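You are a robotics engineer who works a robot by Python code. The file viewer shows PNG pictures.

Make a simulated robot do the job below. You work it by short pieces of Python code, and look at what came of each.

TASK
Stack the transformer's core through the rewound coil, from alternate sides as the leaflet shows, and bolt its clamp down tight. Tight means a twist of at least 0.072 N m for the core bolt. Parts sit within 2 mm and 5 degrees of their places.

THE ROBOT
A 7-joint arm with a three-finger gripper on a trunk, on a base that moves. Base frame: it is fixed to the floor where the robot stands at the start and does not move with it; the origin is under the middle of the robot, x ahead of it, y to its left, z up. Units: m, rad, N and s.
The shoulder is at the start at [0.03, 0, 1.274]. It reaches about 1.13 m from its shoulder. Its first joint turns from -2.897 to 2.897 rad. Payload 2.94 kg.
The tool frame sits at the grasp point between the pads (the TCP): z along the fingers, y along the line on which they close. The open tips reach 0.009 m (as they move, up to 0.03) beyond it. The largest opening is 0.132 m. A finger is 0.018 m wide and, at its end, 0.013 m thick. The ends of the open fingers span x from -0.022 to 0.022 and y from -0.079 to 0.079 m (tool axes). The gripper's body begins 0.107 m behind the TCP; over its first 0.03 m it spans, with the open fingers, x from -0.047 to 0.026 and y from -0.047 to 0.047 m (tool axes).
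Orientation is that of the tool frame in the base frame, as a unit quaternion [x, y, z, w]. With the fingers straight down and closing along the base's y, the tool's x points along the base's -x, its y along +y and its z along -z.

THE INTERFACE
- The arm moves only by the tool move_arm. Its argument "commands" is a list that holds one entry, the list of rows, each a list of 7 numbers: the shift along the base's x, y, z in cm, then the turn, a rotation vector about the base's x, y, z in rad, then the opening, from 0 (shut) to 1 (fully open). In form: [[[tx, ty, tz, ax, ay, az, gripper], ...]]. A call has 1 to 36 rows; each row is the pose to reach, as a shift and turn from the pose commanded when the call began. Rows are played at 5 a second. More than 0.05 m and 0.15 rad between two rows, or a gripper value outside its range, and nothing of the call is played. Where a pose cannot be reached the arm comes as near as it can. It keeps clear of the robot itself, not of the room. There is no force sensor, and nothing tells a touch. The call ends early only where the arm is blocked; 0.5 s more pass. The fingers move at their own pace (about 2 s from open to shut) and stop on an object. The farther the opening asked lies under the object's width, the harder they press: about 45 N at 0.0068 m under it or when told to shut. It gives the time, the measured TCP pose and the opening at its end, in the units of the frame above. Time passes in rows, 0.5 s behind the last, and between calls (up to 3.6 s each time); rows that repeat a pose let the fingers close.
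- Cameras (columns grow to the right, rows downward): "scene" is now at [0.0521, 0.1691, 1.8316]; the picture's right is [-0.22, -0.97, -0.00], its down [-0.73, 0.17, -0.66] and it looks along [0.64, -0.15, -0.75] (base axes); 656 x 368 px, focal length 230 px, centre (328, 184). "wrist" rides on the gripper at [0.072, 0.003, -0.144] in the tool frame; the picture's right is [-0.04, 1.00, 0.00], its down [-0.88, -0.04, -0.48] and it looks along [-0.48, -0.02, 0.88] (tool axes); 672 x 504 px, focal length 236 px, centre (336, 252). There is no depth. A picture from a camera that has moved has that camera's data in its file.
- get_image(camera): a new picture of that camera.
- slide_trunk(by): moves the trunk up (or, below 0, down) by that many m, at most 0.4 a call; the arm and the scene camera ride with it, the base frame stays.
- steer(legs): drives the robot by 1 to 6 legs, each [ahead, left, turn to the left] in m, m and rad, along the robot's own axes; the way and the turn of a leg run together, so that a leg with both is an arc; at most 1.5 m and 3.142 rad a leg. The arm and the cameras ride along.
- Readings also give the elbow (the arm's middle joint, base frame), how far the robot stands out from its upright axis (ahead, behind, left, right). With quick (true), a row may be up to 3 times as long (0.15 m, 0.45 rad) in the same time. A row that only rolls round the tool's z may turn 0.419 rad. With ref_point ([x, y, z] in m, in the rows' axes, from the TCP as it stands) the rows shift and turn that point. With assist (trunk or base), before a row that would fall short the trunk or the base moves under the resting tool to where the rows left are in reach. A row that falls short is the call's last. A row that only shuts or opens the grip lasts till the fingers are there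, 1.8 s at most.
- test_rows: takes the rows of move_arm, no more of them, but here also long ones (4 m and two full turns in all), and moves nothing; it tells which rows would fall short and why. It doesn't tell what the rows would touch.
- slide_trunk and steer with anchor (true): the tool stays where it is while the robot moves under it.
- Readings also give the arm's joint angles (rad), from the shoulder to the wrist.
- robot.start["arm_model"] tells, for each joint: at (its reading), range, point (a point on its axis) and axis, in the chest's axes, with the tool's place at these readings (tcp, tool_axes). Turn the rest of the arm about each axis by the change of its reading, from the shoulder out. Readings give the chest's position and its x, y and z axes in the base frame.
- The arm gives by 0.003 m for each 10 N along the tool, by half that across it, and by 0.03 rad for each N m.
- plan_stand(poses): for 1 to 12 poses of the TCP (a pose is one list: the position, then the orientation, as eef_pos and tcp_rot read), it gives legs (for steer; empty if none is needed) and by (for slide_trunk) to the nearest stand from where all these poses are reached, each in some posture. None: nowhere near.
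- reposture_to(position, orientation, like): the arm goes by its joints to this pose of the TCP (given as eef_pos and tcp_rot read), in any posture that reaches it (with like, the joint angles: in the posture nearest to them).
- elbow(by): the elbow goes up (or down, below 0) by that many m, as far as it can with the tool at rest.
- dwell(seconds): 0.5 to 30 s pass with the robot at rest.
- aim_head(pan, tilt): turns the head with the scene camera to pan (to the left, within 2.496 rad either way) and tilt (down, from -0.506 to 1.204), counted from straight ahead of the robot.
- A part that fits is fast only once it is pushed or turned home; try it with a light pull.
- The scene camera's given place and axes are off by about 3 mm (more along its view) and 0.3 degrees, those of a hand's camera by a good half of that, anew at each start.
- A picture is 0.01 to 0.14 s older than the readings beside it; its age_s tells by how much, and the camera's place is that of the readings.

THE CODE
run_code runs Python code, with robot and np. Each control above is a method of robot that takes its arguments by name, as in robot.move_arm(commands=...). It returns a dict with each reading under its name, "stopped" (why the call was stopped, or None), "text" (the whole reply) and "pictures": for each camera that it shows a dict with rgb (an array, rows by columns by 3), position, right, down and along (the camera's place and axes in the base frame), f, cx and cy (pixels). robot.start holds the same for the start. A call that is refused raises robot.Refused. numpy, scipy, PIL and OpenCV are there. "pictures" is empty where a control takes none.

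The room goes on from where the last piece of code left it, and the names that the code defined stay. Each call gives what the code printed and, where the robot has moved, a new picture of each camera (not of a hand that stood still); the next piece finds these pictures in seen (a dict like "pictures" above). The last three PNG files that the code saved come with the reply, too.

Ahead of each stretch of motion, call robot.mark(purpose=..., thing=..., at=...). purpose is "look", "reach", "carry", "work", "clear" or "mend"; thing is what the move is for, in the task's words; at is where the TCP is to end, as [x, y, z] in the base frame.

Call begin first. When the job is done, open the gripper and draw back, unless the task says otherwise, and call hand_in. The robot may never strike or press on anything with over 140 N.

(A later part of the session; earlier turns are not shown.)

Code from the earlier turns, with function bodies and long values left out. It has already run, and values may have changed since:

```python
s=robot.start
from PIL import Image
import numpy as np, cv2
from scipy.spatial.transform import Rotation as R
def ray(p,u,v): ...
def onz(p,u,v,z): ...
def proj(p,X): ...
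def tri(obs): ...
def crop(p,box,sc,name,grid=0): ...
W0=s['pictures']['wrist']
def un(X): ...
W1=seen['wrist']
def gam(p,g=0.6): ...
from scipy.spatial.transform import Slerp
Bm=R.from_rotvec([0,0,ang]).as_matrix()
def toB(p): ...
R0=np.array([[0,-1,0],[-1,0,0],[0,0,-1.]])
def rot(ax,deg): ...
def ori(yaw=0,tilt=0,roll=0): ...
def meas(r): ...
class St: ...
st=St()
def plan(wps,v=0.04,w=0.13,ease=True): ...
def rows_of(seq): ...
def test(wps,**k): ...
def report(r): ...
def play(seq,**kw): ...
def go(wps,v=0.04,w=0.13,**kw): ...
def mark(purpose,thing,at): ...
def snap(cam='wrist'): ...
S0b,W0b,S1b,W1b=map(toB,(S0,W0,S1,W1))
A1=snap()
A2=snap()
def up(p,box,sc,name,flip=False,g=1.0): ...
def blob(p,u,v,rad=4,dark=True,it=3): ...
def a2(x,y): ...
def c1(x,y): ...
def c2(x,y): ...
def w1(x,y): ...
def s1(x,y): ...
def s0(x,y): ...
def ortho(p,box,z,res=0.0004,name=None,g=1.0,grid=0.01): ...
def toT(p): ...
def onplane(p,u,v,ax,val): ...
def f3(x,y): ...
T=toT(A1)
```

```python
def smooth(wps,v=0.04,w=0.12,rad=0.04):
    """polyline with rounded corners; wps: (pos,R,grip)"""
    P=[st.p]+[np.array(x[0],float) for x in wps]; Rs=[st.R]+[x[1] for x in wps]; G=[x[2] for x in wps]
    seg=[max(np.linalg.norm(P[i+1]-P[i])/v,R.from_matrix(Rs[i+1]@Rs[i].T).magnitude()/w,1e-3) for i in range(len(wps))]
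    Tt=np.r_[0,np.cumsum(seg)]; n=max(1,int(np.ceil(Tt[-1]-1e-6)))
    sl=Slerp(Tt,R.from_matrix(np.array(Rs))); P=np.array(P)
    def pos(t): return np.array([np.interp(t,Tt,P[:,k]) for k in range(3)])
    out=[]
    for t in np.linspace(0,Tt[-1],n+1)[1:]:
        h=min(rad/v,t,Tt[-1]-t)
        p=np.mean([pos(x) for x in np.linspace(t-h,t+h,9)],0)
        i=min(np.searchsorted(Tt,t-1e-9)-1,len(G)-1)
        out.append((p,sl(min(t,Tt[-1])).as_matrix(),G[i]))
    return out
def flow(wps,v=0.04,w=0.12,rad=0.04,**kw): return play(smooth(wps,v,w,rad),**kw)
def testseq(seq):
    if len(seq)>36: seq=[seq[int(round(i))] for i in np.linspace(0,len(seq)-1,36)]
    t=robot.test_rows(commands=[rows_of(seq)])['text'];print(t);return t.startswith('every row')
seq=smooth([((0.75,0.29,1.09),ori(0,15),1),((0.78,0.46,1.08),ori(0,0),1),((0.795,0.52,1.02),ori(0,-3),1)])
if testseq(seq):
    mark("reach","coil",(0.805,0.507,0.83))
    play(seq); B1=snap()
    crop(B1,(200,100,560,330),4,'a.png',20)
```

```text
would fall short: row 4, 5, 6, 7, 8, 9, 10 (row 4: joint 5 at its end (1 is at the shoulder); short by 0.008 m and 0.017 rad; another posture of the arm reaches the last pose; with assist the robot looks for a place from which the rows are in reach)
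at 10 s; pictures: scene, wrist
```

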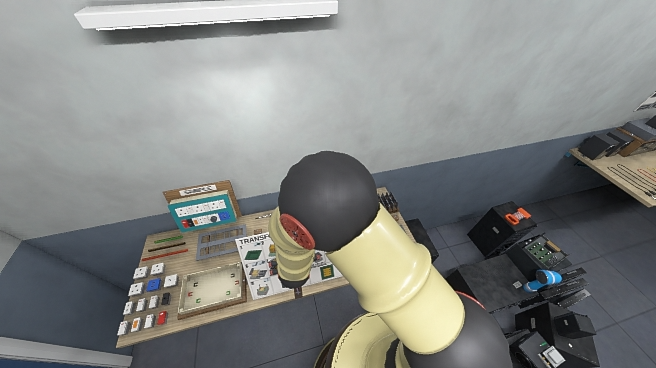

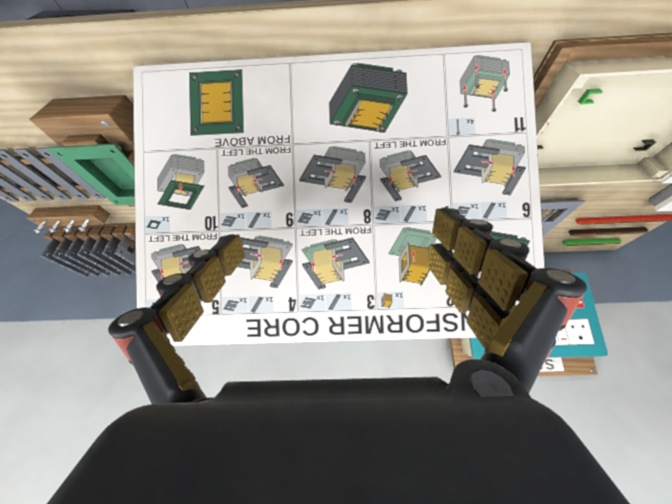

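```python
AM=s['arm_model'];q0=np.array(AM['at']);PT=np.array(AM['point']);AX=np.array(AM['axis']);AX/=np.linalg.norm(AX,axis=1)[:,None]
LIM=np.array(AM['range']);TCP0=np.array(AM['tcp']);TA=np.array(AM['tool_axes']).T
def chest(r=None):
    r=r or st.r
    return Bm.T@np.array(r['chest position']),Bm.T@np.array(r['chest axes']).T
def fk(q,ch=None,full=False):
    cp,cR=ch or chest()
    Rr=np.eye(3);t=np.zeros(3);pts=[];axs=[]
    for i in range(7):
        pts.append(cp+cR@(Rr@PT[i]+t));axs.append(cR@Rr@AX[i])
        Ri=R.from_rotvec(AX[i]*(q[i]-q0[i])).as_matrix()
        t=Rr@(PT[i]-Ri@PT[i])+t;Rr=Rr@Ri
    p=cp+cR@(Rr@TCP0+t);Rt=cR@Rr@TA
    return (p,Rt,np.array(pts),np.array(axs)) if full else (p,Rt)
def ik(p,Rt,q,ch=None,it=60):
    q=np.array(q,float)
    for _ in range(it):
        p1,R1,pts,axs=fk(q,ch,True)
        e=np.r_[p-p1,0.3*R.from_matrix(Rt@R1.T).as_rotvec()]
        if np.linalg.norm(e)<2e-5: break
        J=np.vstack([np.cross(axs,p1-pts).T,0.3*axs.T])
        dq=J.T@np.linalg.solve(J@J.T+1e-5*np.eye(6),e)
        m=np.abs(dq).max()
        if m>0.2: dq*=0.2/m
        q=np.clip(q+dq,LIM[:,0],LIM[:,1])
    return q,np.linalg.norm(e)
def simq(seq,q=None,ch=None,show=True):
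    q=np.array(st.r['joint angles']) if q is None else q;out=[]
    for p,Rt,g in seq:
        q,e=ik(p,Rt,q,ch);out.append(q)
        if show: print(p.round(3),q.round(2),'' if e<1e-3 else 'ERR %.3f'%e)
    return out
q=np.array(st.r['joint angles']);print(fk(q),meas(st.r))
simq(seq);
```

```text
(array([0.7294, 0.261 , 0.9895]), array([[-0.0013, -1.    ,  0.0034],
       [-0.8641,  0.0029,  0.5032],
       [-0.5031, -0.0023, -0.8642]])) (array([0.7324, 0.2639, 0.9881]), array([[-0.0012, -1.    ,  0.0013],
       [-0.8647,  0.0017,  0.5023],
       [-0.5023, -0.0005, -0.8647]]))
[0.74  0.273 1.02 ] [-0.59  0.21  0.4   2.28  1.09 -0.25 -0.56] 
[0.745 0.282 1.055] [-0.54  0.43 -0.15  2.51  1.86 -0.17 -1.38] 
[0.751 0.299 1.079] [-0.48  0.43 -0.21  2.44  2.72 -0.26 -2.3 ] 
[0.757 0.328 1.088] [-0.43  0.46 -0.21  2.34  2.86 -0.37 -2.56] ERR 0.023
[0.763 0.364 1.086] [-0.38  0.52 -0.2   2.21  2.86 -0.47 -2.71] ERR 0.058
[0.769 0.4   1.084] [-0.33  0.59 -0.2   2.07  2.86 -0.59 -2.81] ERR 0.079
[0.776 0.435 1.08 ] [-0.3   0.68 -0.2   1.92  2.86 -0.71 -2.87] ERR 0.094
[0.782 0.467 1.068] [-0.27  0.76 -0.2   1.79  2.86 -0.8  -2.91] ERR 0.102
[0.789 0.494 1.046] [-0.25  0.84 -0.2   1.69  2.86 -0.84 -2.93] ERR 0.106
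[0.795 0.52  1.02 ] [-0.23  0.93 -0.19  1.58  2.86 -0.87 -2.96] ERR 0.108
at 10 s; pictures: none, as the robot has not moved
```

```python
def shoulder(): 
    return fk(np.array(st.r['joint angles']),None,True)[2][1]
def radial(p,tilt,yaw=0):
    d=np.array(p)[:2]-shoulder()[:2];a=np.degrees(np.arctan2(d[1],d[0]))-90
    return rot('z',a)@rot('x',tilt)@rot('z',-a+yaw)@R0
p1=(0.74,0.28,1.04);p2=(0.755,0.32,1.09);p3=(0.78,0.46,1.08);p4=(0.795,0.52,1.02)
seq=smooth([(p1,radial(p1,32),1),(p2,radial(p2,15),1),(p3,ori(),1),(p4,ori(),1)],rad=0.025)
simq(seq)
if testseq(seq):
    mark("reach","coil",(0.805,0.507,0.83))
    play(seq); B1=snap()
    crop(B1,(200,100,560,330),4,'a.png',20)
```

```text
[0.737 0.272 1.012] [-0.56 -0.03  0.78  2.13  0.56 -0.29 -0.06] 
[0.74  0.281 1.037] [-0.46 -0.28  1.01  2.01  0.03 -0.15  0.4 ] 
[0.745 0.294 1.057] [-0.43 -0.26  0.93  1.96  0.18  0.05  0.22] 
[0.751 0.309 1.076] [-0.41 -0.1   0.7   1.99  0.04  0.21  0.34] 
[0.757 0.33  1.087] [-0.38 -0.03  0.64  1.9   0.02  0.39  0.33] 
[0.763 0.364 1.087] [-0.34  0.07  0.6   1.78  0.03  0.5   0.29] 
[0.769 0.4   1.084] [-0.31  0.19  0.56  1.66  0.02  0.62  0.26] 
[0.776 0.436 1.082] [-0.29  0.31  0.51  1.53  0.01  0.75  0.25] 
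[0.782 0.468 1.07 ] [-0.27  0.42  0.48  1.41  0.01  0.83  0.23] 
[0.789 0.494 1.046] [-0.25  0.5   0.47  1.34  0.01  0.83  0.21] 
[0.795 0.52  1.02 ] [-0.23  0.59  0.46  1.26  0.01  0.83  0.2 ] 
every row is in reach
t 14.3 tcp [0.7938 0.5179 1.0234] err mm [-1.2 -2.1  3.4] rot err deg [ 0.26 -0.01 -0.29] w 0.1319 q [-0.243, 0.6, 0.365, 1.358, 0.0, 0.806, 0.215] stop None
at 14 s; pictures: scene, wrist, a.png
```

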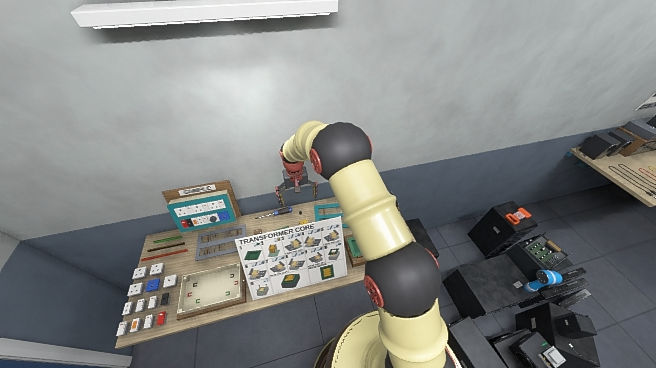

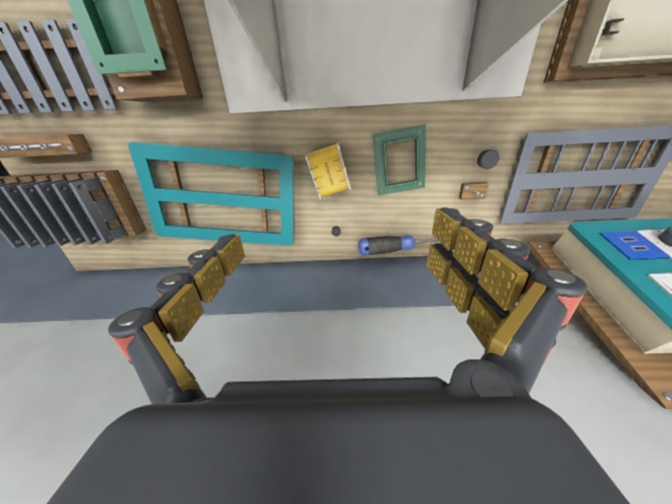

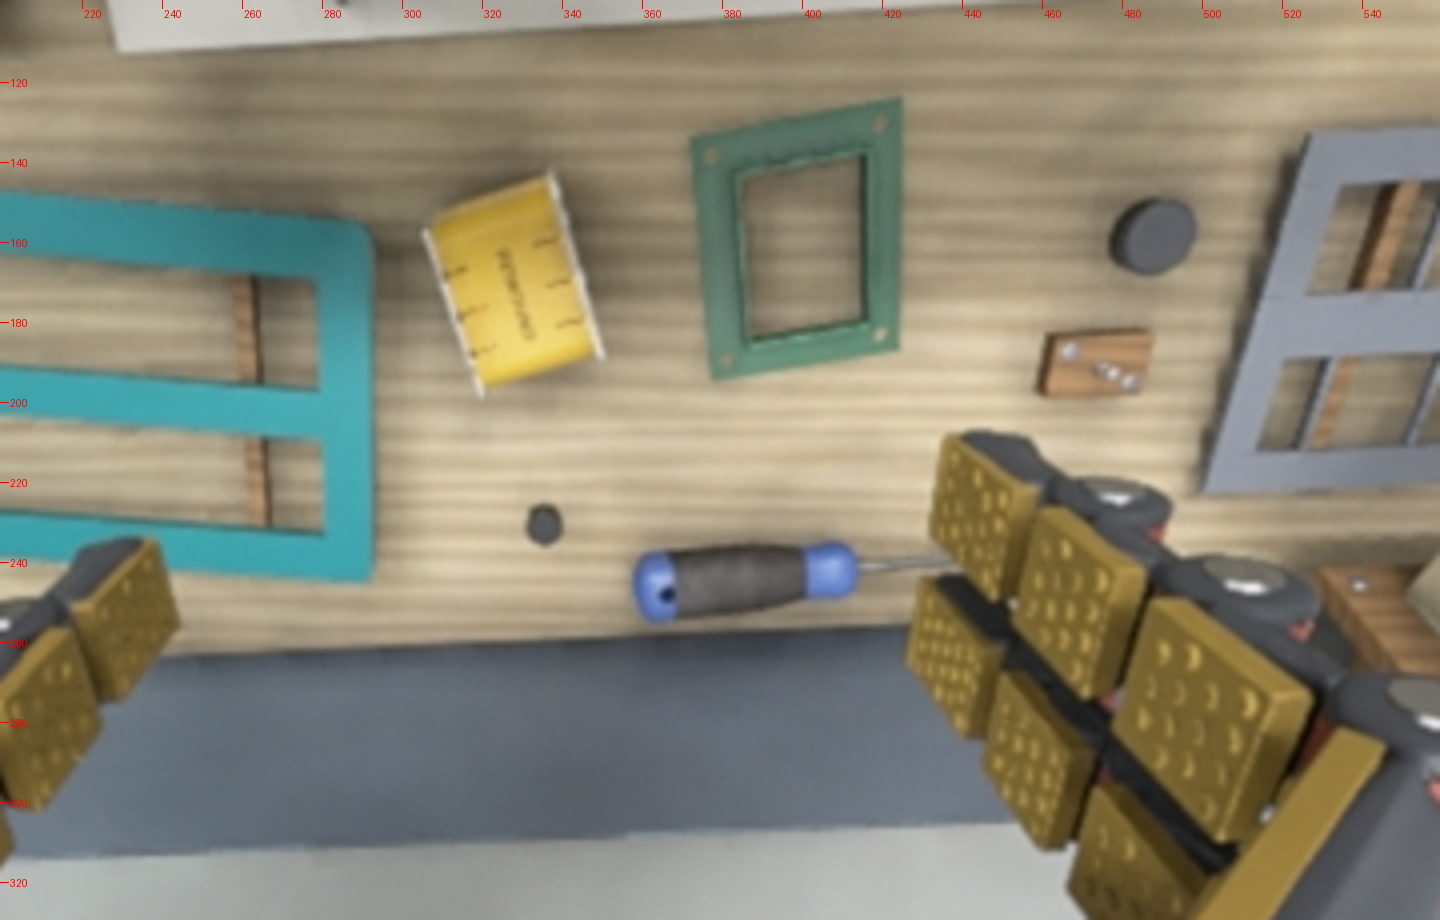

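```python
crop(B1,(295,135,365,205),14,'a.png',5)
crop(W1,(560,275,625,335),14,'b.png',5)
crop(B1,(0,0,340,280),4,'c.png',20)
```

```text
at 14 s; pictures: a.png, b.png, c.png
```

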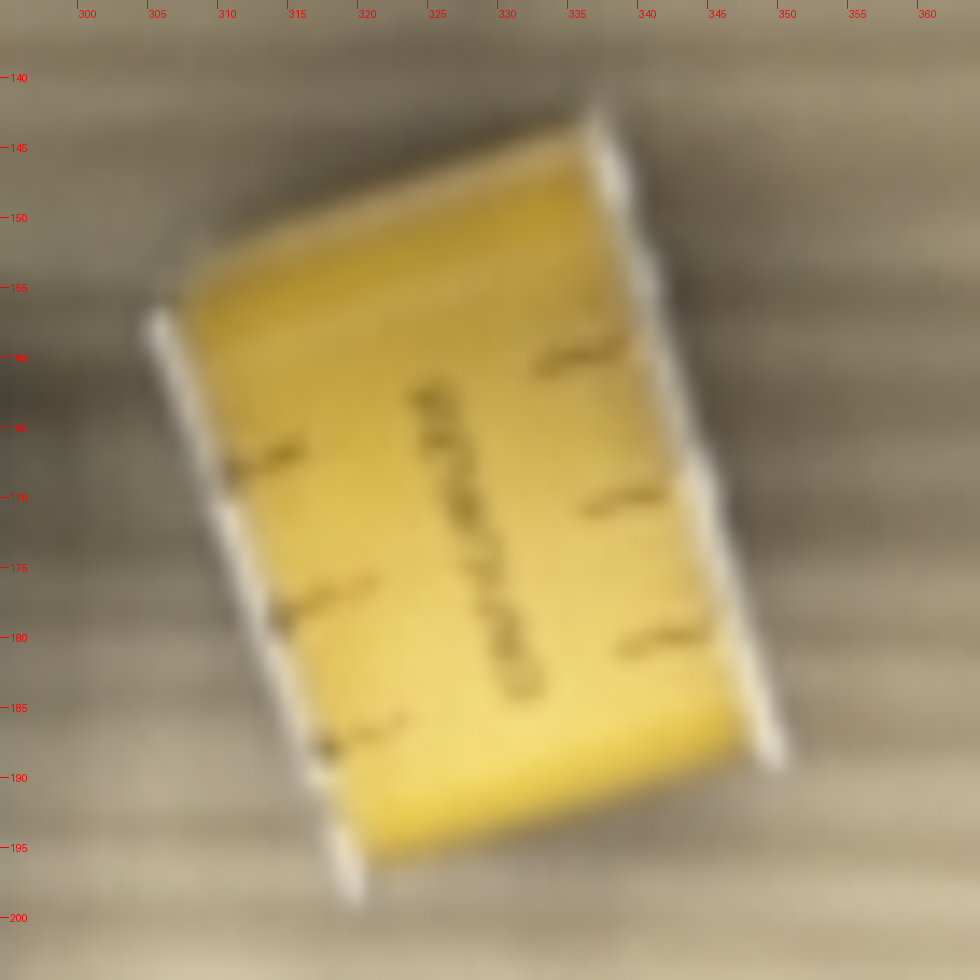

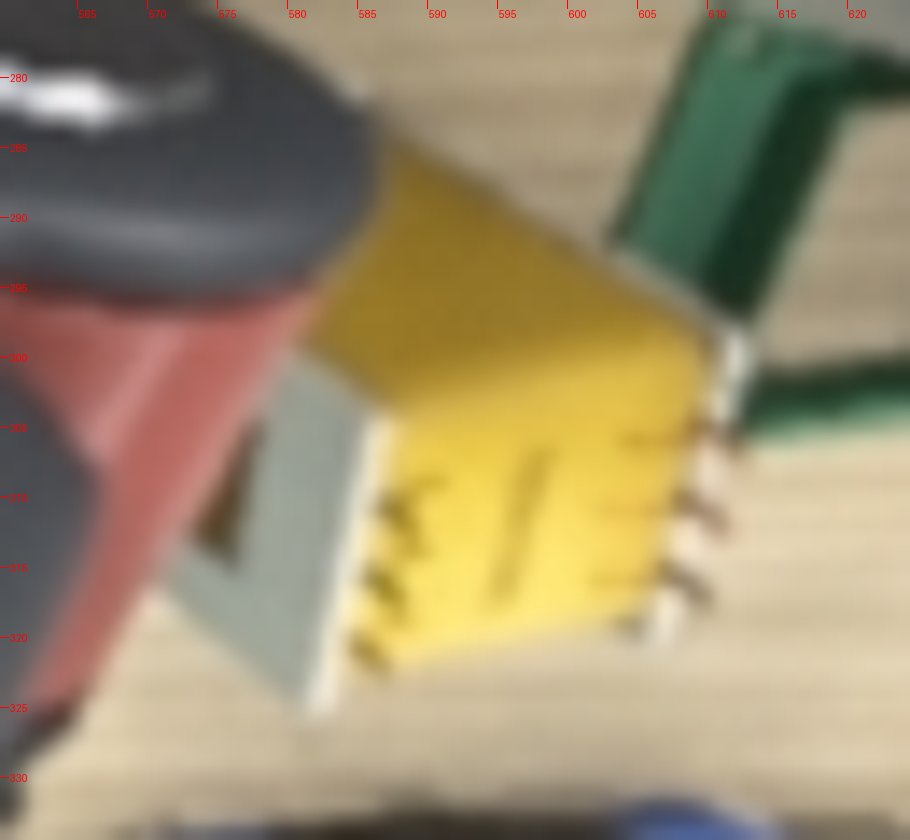

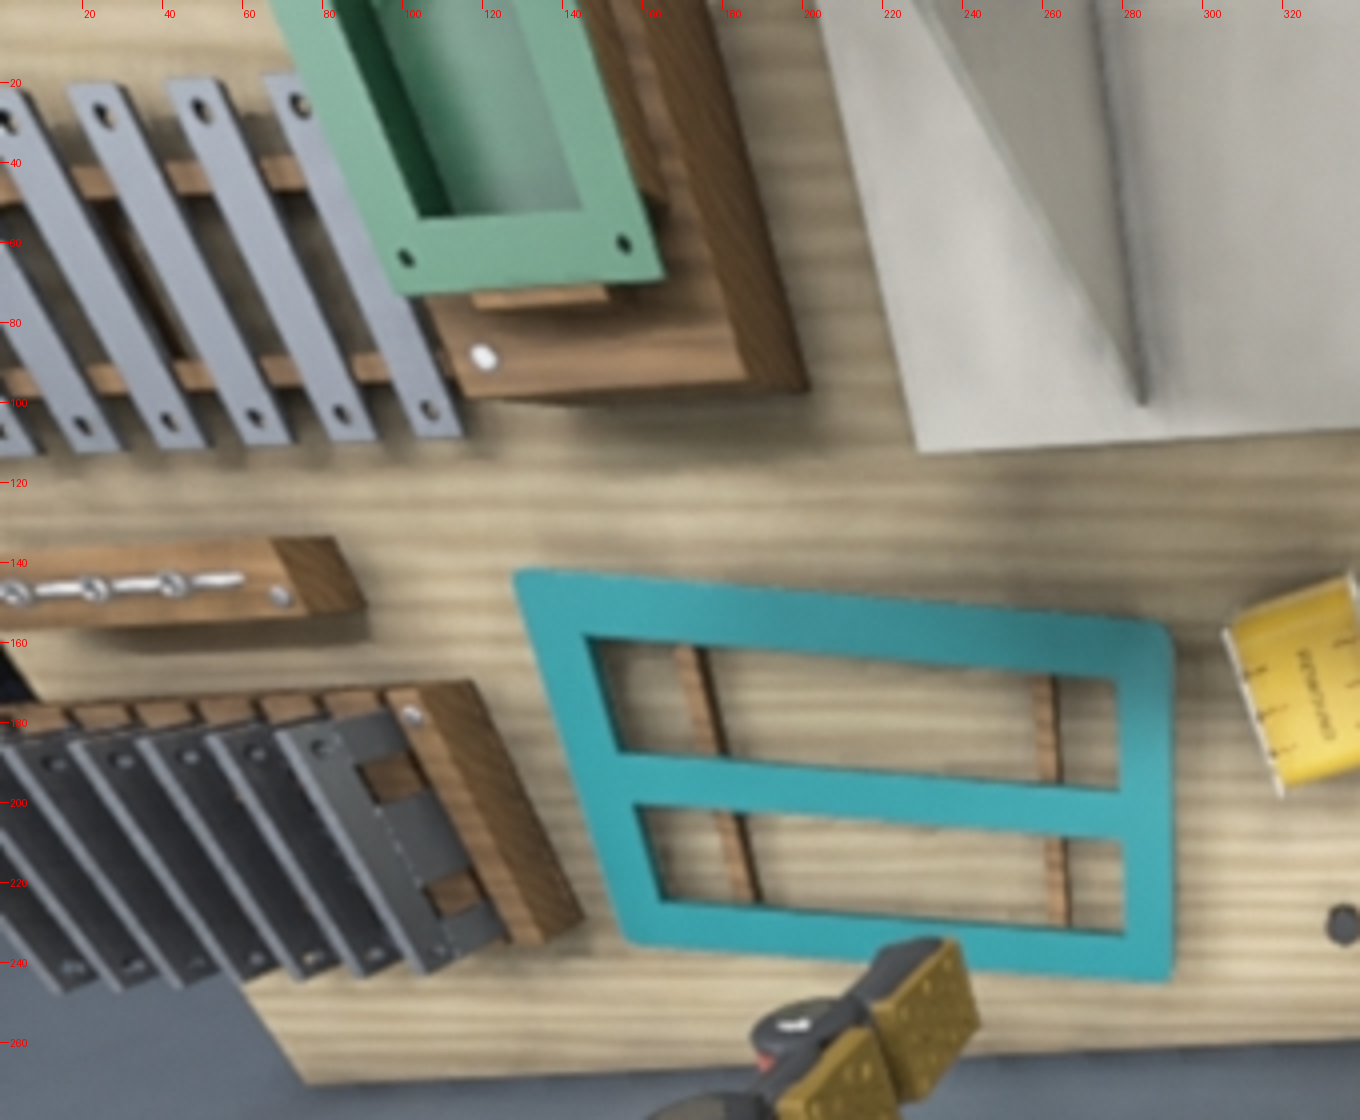

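```python
def cb(x,y): return (295+x/14-.5,135+y/14-.5)
def cw(x,y): return (560+x/14-.5,275+y/14-.5)
C=[]
for a,b in [((156,312),(380,415)),((355,903),(319,714)),((598,140),(738,328)),((776,768),(660,643))]:
    X,e=tri([(B1,*cb(*a)),(W1b,*cw(*b))]);C.append(X);print(X,e)
C=[onz(B1,*cb(*a),0.824) for a in [(156,312),(355,903),(606,150),(776,768)]]
C=np.array(C);print(C,C.mean(0),np.linalg.norm(C[1]-C[0]),np.linalg.norm(C[3]-C[2]),np.linalg.norm(C[1]-C[3]),np.degrees(np.arctan2(*(C[1]-C[0])[1::-1])),np.degrees(np.arctan2(*(C[3]-C[2])[1::-1])))
pb=blob(B1,101,64);print(pb,proj(B1,[1.0581,0.3736,0.823]),tri([(A1,367.25,258.36),(A2,115.94,201.12),(B1,*pb)]))
pb=blob(B1,155.5,60.5);pa=blob(A1,413,256,3);print(tri([(A1,*pa),(B1,*pb)]))
print('leaflet base',onz(B1,229,112.5,.763),onz(B1,285,101,.763),onz(B1,204.5,0,.763))
print('bench back',onz(B1,76,270,.7605),onz(B1,400,256.5,.7605))
print('wall band',tri([(B1,100,317),(A2,100,319)]))
print(toT(B1)['position'])
```

```text
[0.8326 0.4838 0.8238] [array([-0.2,  0.3]), array([ 0.2, -0.2])]
[0.818  0.5425 0.8244] [array([-0.1,  0.2]), array([ 0.1, -0.1])]
[0.7893 0.471  0.824 ] [array([-0.3,  0.6]), array([ 0.3, -0.3])]
[0.7737 0.5309 0.8247] [array([-0.3,  0.5]), array([ 0.3, -0.3])]
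[[0.8324 0.4834 0.824 ]
 [0.8179 0.5423 0.824 ]
 [0.7882 0.4712 0.824 ]
 [0.7733 0.5304 0.824 ]] [0.8029 0.5068 0.824 ] 0.06069300058056242 0.06100403611506569 0.046165192256667306 103.8166217929457 104.11924559852629
[101.0653  64.1963] [101.188   65.6437] (array([1.0576, 0.3729, 0.8235]), [array([ 0.4, -0.3]), array([-0.3, -0.1]), array([-0.1,  0.6])])
(array([0.9936, 0.3726, 0.8234]), [array([ 0.3, -0.3]), array([-0.3,  0.4])])
leaflet base [0.9459 0.424  0.763 ] [0.8614 0.4138 0.763 ] [0.9443 0.3046 0.763 ]
bench back [1.3324 0.6824 0.7605] [0.6738 0.6837 0.7605]
wall band (array([1.2421, 0.6781, 0.8911]), [array([-50.1,  -5.5]), array([33.4, -5.9])])
[ 0.0724  0.0036 -0.1444]
at 14 s; pictures: none, as the robot has not moved
```

```python
def G(w): return float(np.clip(w/0.132,0,1))
def sync(p=None):
    if p is None: st.p,st.R=meas(st.r)
    else: st.p,st.R=p['tcp'].copy(),p['R'].copy()
sync()
flow([((0.803,0.507,0.885),ori(14),G(0.072))],v=0.03)
B2=snap()
crop(B2,(220,100,480,340),5,'a.png',10)
print(toT(B2)['position'])
```

```text
t 16.5 tcp [0.8032 0.5079 0.8847] err mm [ 0.2  0.9 -0.3] rot err deg [-0.04 -0.11  0.09] w 0.0716 q [-0.234, 0.771, 0.447, 1.304, -0.002, 0.616, -0.042] stop None
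[ 0.0722  0.0039 -0.144 ]
at 16 s; pictures: scene, wrist, a.png
```

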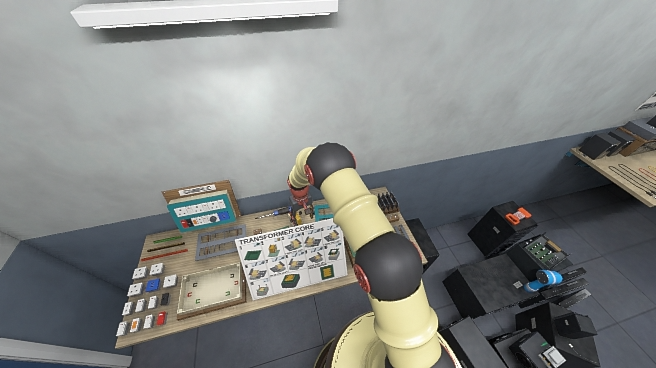

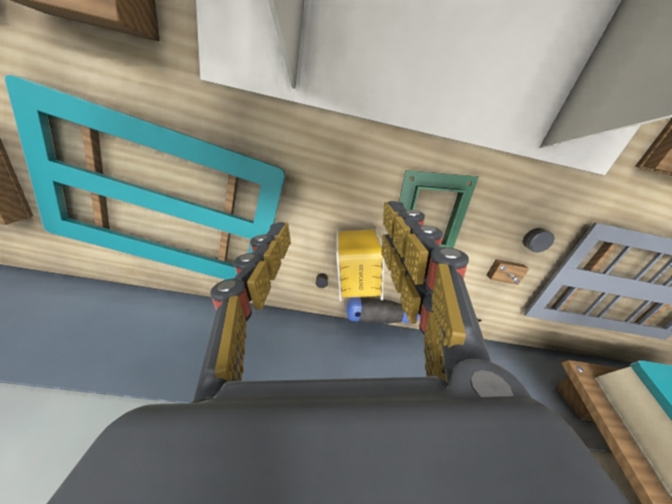

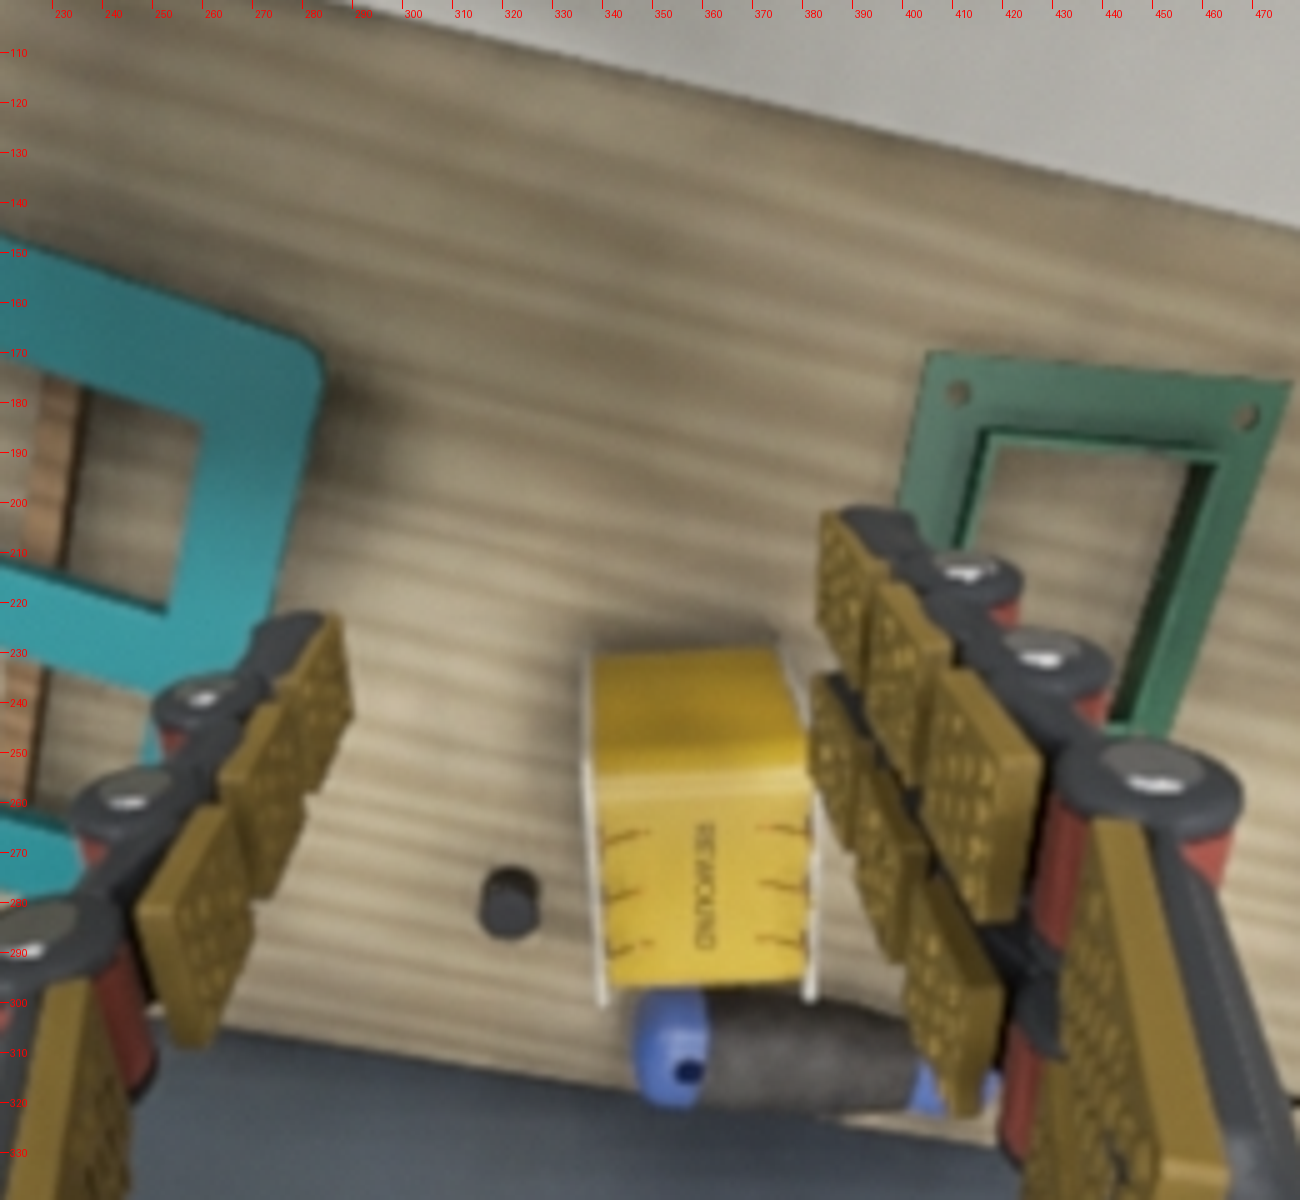

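```python
print(st.r['text'])
print(B2['position'],B2['along'],B2['age_s'])
print('coil',[onz(B2,*q,0.824) for q in [(340,299.5),(381.5,299),(336.5,253),(382,252)]])
print('knob',onz(B2,321,281,0.775),onz(B1,335.5,230.5,0.775))
print('clamp hole',onz(B2,411,177.5,0.763),onz(B1,377,137.5,0.763))
print('leaflet corner',onz(B2,200,79,0.763),onz(B1,229,112.5,0.763))
B3=snap();print(np.abs(B3['rgb'].astype(int)-B2['rgb']).mean(),B3['position'])
sc=toB(seen['scene']) if False else snap('scene')
crop(sc,(250,130,370,250),9,'a.png',10)
```

```text
time_s: 16.5
eef_pos: [0.9503, -0.0002, 0.8847]
tcp_rot: [-0.586, 0.81, -0.001, 0.0]
width: 0.0716
joint angles: [-0.234, 0.771, 0.447, 1.304, -0.002, 0.616, -0.042]
elbow: [0.8517, -0.2618, 1.4692]
joints allow a turn about the tool's z of: [2.967, -2.967]
trunk travel left (down, up): [-0.334, 0.206]
robot x, y, heading: [0.6976, -0.6421, 0.974]
stands out: [0.733, 0.287, 0.278, 0.27]
chest position: [0.702, -0.6334, 1.2705]
chest axes: [[0.5614, 0.8275, -0.006], [-0.8275, 0.5614, -0.0023], [0.0015, 0.0062, 1.0]]
head pan, tilt: [-0.227, 0.848]
[0.8166 0.4371 1.0288] [-0.0933  0.4638 -0.881 ] 0.026
coil [array([0.7786, 0.6021, 0.824 ]), array([0.7341, 0.5921, 0.824 ]), array([0.7942, 0.5459, 0.824 ]), array([0.7507, 0.5357, 0.824 ])]
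knob [0.8002 0.6167 0.775 ] [0.7984 0.6151 0.775 ]
clamp hole [0.7271 0.47   0.763 ] [0.727 0.468 0.763]
leaflet corner [0.9471 0.4261 0.763 ] [0.9459 0.424  0.763 ]
3.5693785037163015 [0.8166 0.4371 1.0288]
at 16 s; pictures: a.png
```

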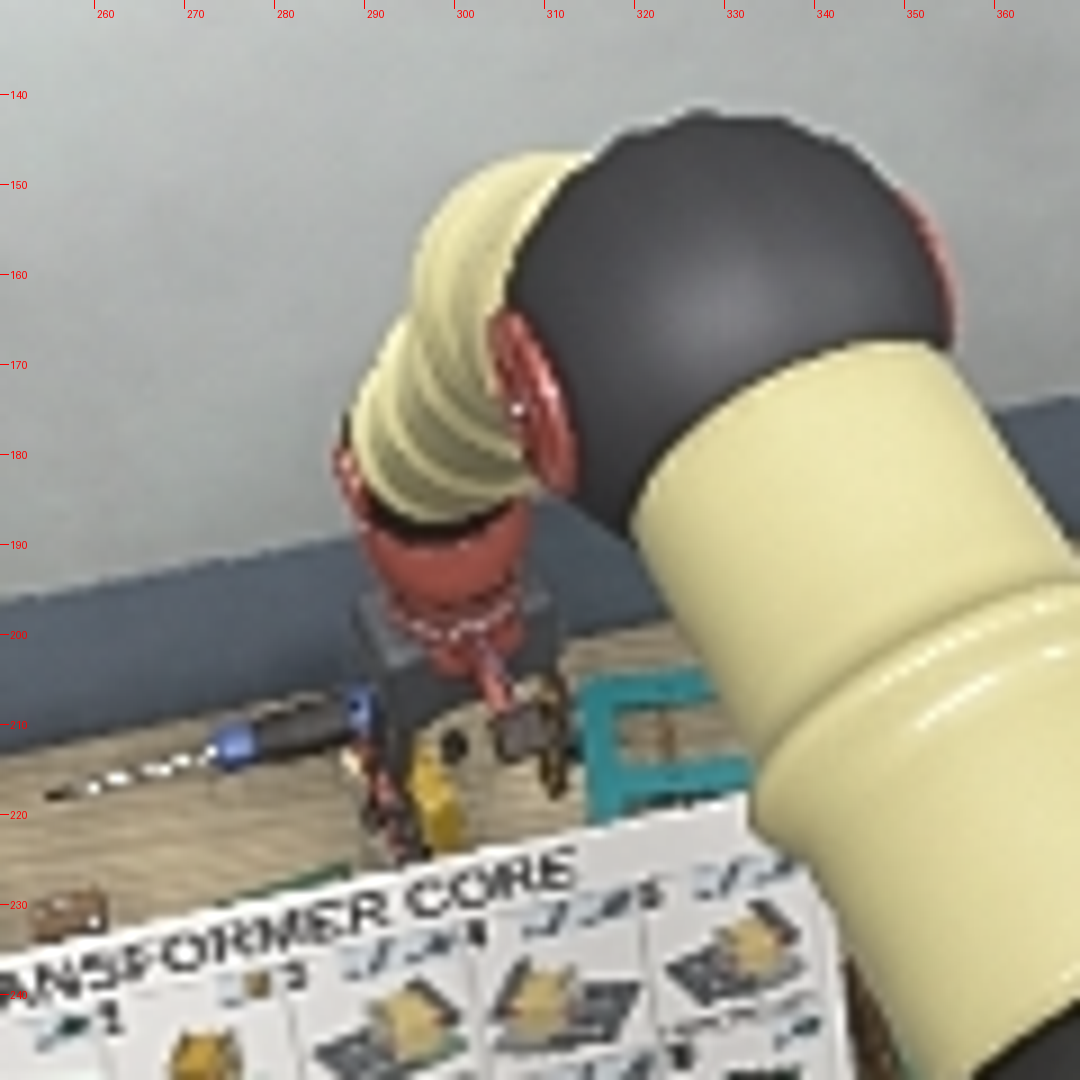

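```python
from scipy.ndimage import map_coordinates, gaussian_filter1d
def sample(p,X,ch=None):
    uv=proj(p,X); img=p['rgb'].astype(float); img=img.mean(2) if ch is None else img@np.array(ch,float)
    return map_coordinates(img,[uv[...,1],uv[...,0]],order=3,mode='nearest')
def profile(p,a,b,nrm,half=0.004,res=0.0001,ch=None,nseg=1):
    a,b,nrm=map(lambda x:np.array(x,float),(a,b,nrm)); sgrid=np.arange(-half,half+res/2,res); out=[]
    for k in range(nseg):
        t=np.linspace(k/nseg,(k+1)/nseg,15)
        X=a+(b-a)*t[:,None,None]+nrm*sgrid[None,:,None]
        out.append(sample(p,X,ch).mean(0))
    return sgrid,np.array(out)
def edge(p,a,b,nrm,sign=0,half=0.003,ch=None,nseg=2,ridge=False):
    sg,pr=profile(p,a,b,nrm,half,ch=ch,nseg=nseg); res=[]
    for y in pr:
        d=gaussian_filter1d(y,3,order=0 if ridge else 1)
        d=np.abs(d) if sign==0 else d*sign
        res.append(sg[np.argmax(d)])
    return np.array(res)
c=np.array([0.7644,0.569,0.824]);yw=14
for it in range(2):
    ex,ey=rot('z',yw)[:,0],rot('z',yw)[:,1]
    e=[edge(B2,c+sx*0.0228*ex-0.022*ey,c+sx*0.0228*ex+0.028*ey,ex,1,ch=(0,0,1),nseg=4,ridge=True) for sx in (-1,1)]
    print(np.array(e)*1000)
    m=(e[0]+e[1])/2; k=np.polyfit(np.linspace(-0.0158,0.0218,4),m,1); c=c+ex*k[1]; yw-=np.degrees(k[0]); print(c,yw)
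ortho(B2,(0.71,0.51,0.82,0.63),0.824,0.00012,'a.png')
```

```text
[[-0.4 -0.8 -1.1 -1.2]
 [-0.  -0.2 -0.5 -0.7]]
[0.7639 0.5689 0.824 ] 15.165725301263508
[[-0.2 -0.4 -0.3 -0.2]
 [ 0.2  0.2  0.2  0.2]]
[0.7638 0.5689 0.824 ] 15.142867942415204
at 16 s; pictures: a.png
```

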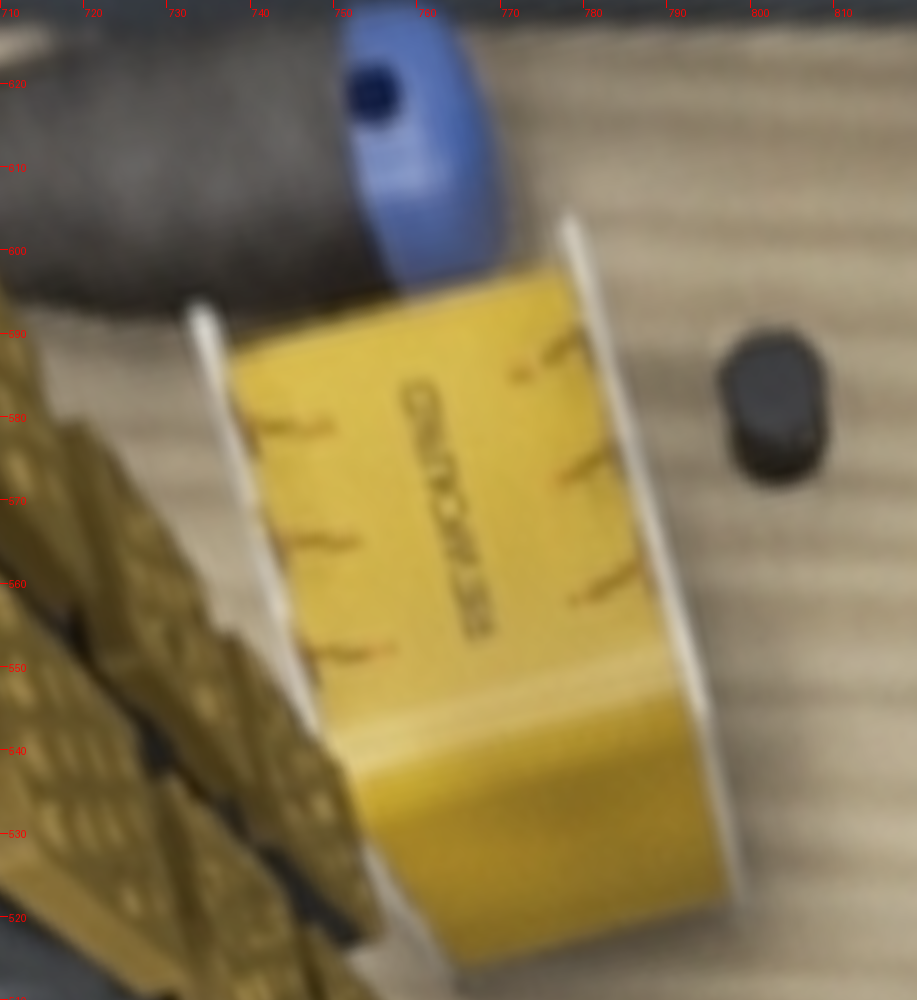

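```python
T=toT(B2)
def f5(x,y): return (220+x/5-.5,100+y/5-.5)
for q in [(335,617),(351,712)]: print(onplane(T,*f5(*q),1,-0.0358))
for q in [(824,513),(819,605),(814,675),(808,768)]: print(onplane(T,*f5(*q),1,0.0358))
sync()
mark("reach","coil",(0.7638,0.5692,0.822))
flow([((0.7638,0.5692,0.865),ori(15),G(0.072))],v=0.03)
B3=snap()
crop(B3,(220,100,480,340),5,'a.png',10)
```

```text
[ 0.0094 -0.0358  0.0213]
[-0.0069 -0.0358  0.0224]
[0.0227 0.0358 0.0197]
[0.0089 0.0358 0.0196]
[-0.0027  0.0358  0.0205]
[-0.0191  0.0358  0.0212]
t 17.6 tcp [0.7637 0.5702 0.8645] err mm [-0.1  1.  -0.5] rot err deg [-0.    0.    0.08] w 0.0716 q [-0.269, 0.965, 0.353, 1.075, 0.0, 0.742, -0.026] stop None
at 18 s; pictures: scene, wrist, a.png
```

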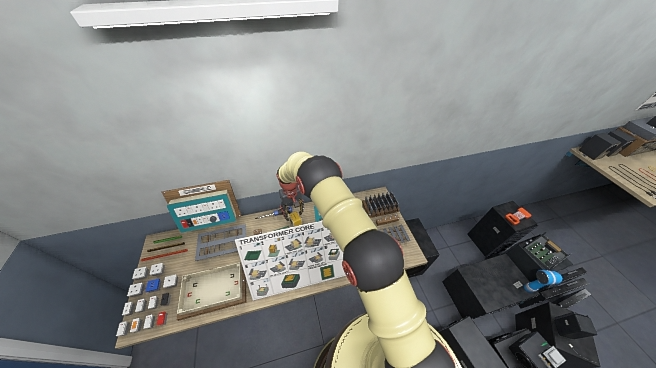

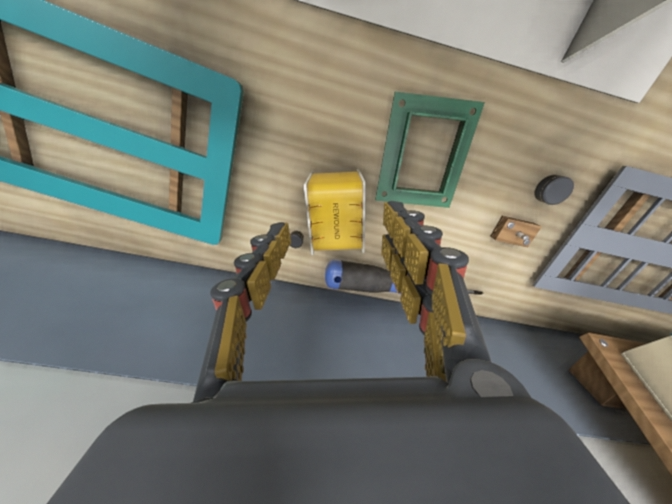

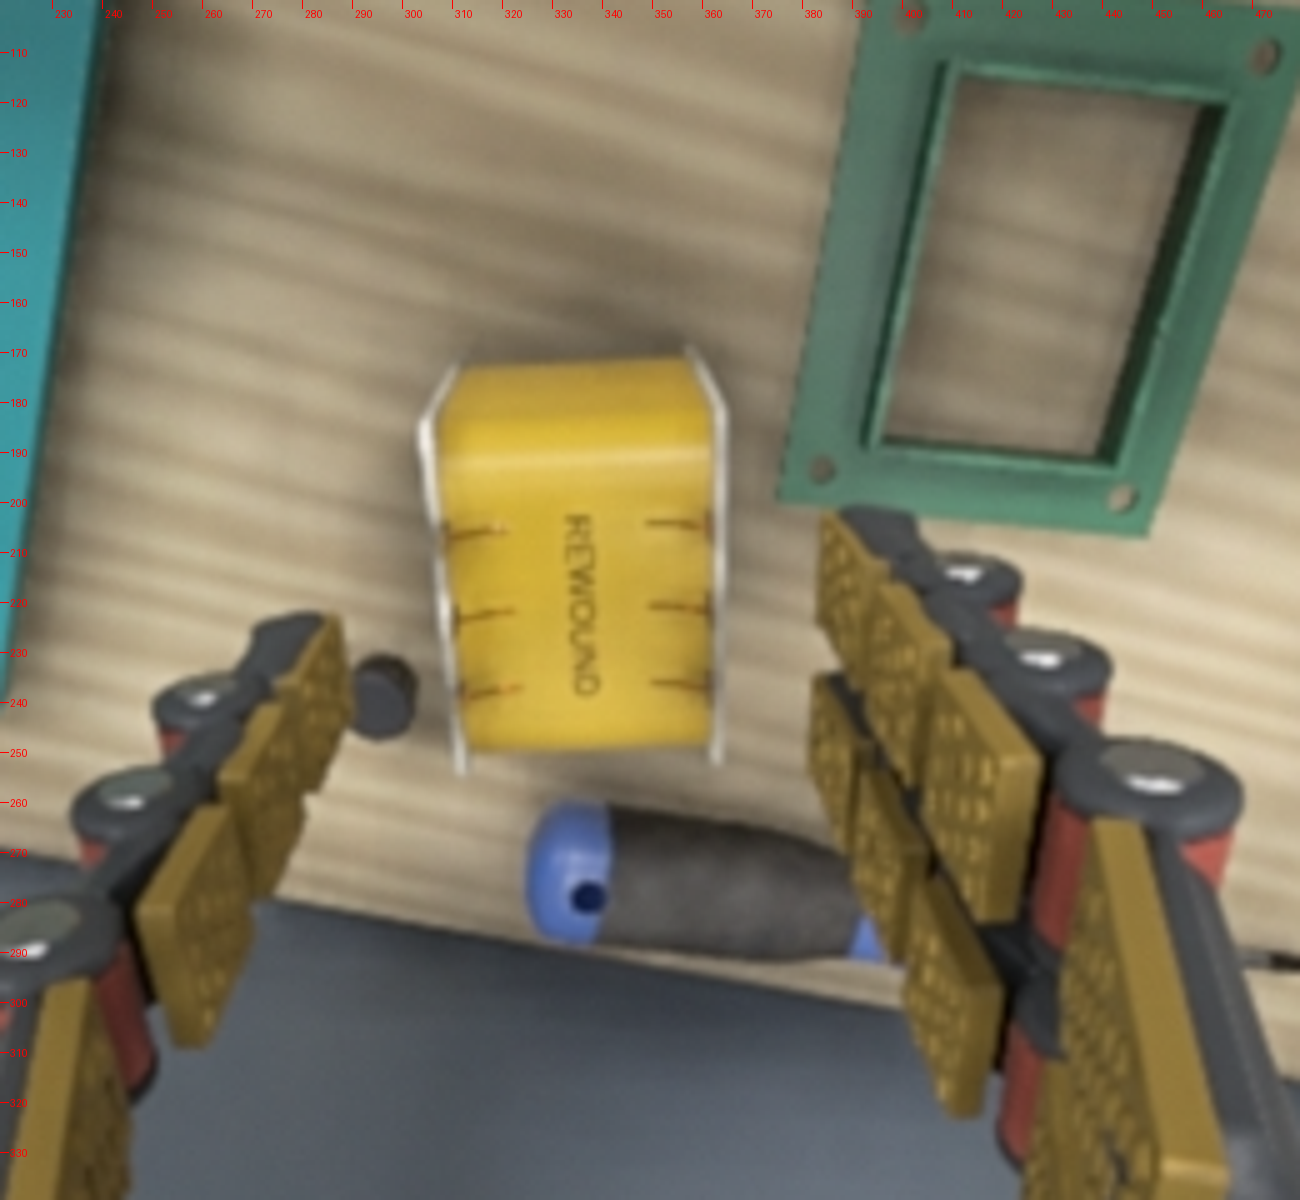

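```python
print([onz(B3,*f5(*q),0.824) for q in [(462,773),(718,765),(424,425),(721,412)]])
go([((0.7638,0.5692,0.822),ori(15),G(0.060))],v=0.02)
go([(None,None,G(0.042))])
B4=snap()
mark("carry","coil",(1.026,0.333,0.872))
go([((0.7638,0.5692,0.90),ori(15),None)],v=0.03)
B5=snap()
crop(B5,(220,120,480,360),5,'a.png',10)
```

```text
[array([0.7792, 0.603 , 0.824 ]), array([0.7352, 0.5914, 0.824 ]), array([0.7953, 0.5442, 0.824 ]), array([0.7514, 0.5323, 0.824 ])]
t 18.8 tcp [0.7642 0.572  0.819 ] err mm [ 0.4  2.8 -3. ] rot err deg [-0.15 -0.07  0.08] w 0.0597 q [-0.267, 1.045, 0.358, 1.026, -0.002, 0.709, -0.026] stop None
t 20.3 tcp [0.7637 0.572  0.8191] err mm [-0.1  2.8 -2.9] rot err deg [-0.15 -0.07  0.08] w 0.0461 q [-0.269, 1.045, 0.356, 1.025, -0.002, 0.71, -0.026] stop None
t 21.4 tcp [0.7616 0.569  0.8969] err mm [-2.2 -0.2 -3.1] rot err deg [-0.34 -0.24  0.08] w 0.0461 q [-0.271, 0.911, 0.349, 1.103, -0.002, 0.777, -0.023] stop None
at 21 s; pictures: scene, wrist, a.png
```

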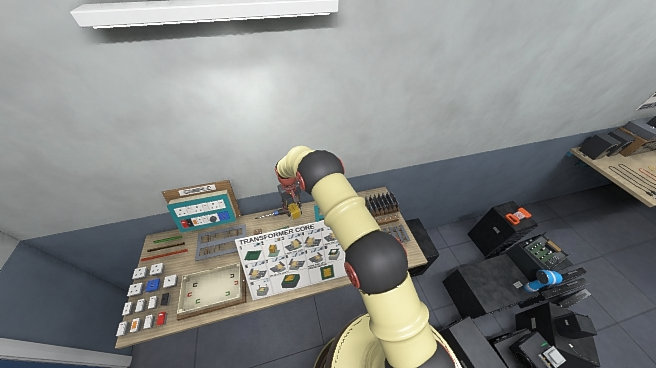

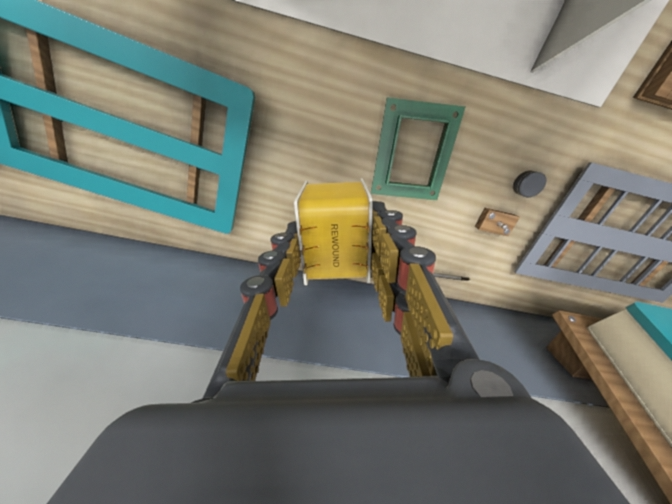

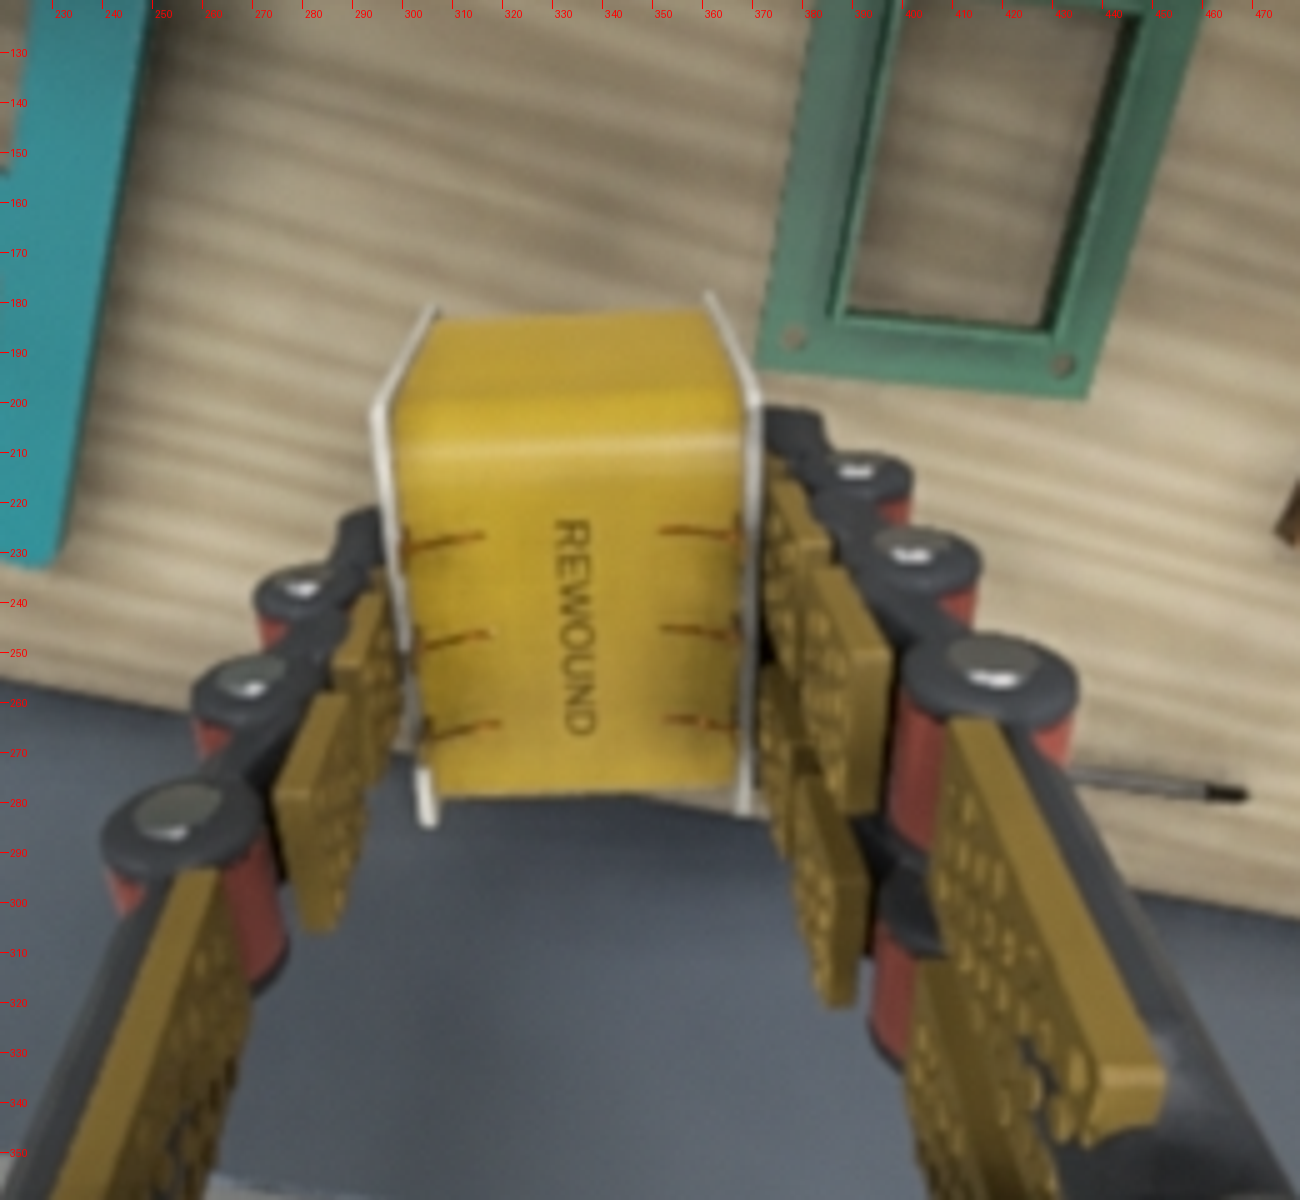

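```python
BC=np.array([1.026,0.3332,0.8233])
sync()
flow([((0.98,0.54,0.915),ori(3),st.g),((1.03,0.46,0.915),ori(0),st.g),((1.026,0.336,0.893),ori(0),st.g)],v=0.035,rad=0.05)
C1=snap()
crop(C1,(260,130,420,300),8,'a.png',10)
```

```text
t 25.0 tcp [1.0266 0.3363 0.8953] err mm [0.6 0.3 2.3] rot err deg [ 0.17  0.3  -0.04] w 0.0461 q [0.166, 0.41, 0.665, 1.744, 0.019, 0.314, -0.216] stop None
at 25 s; pictures: scene, wrist, a.png
```

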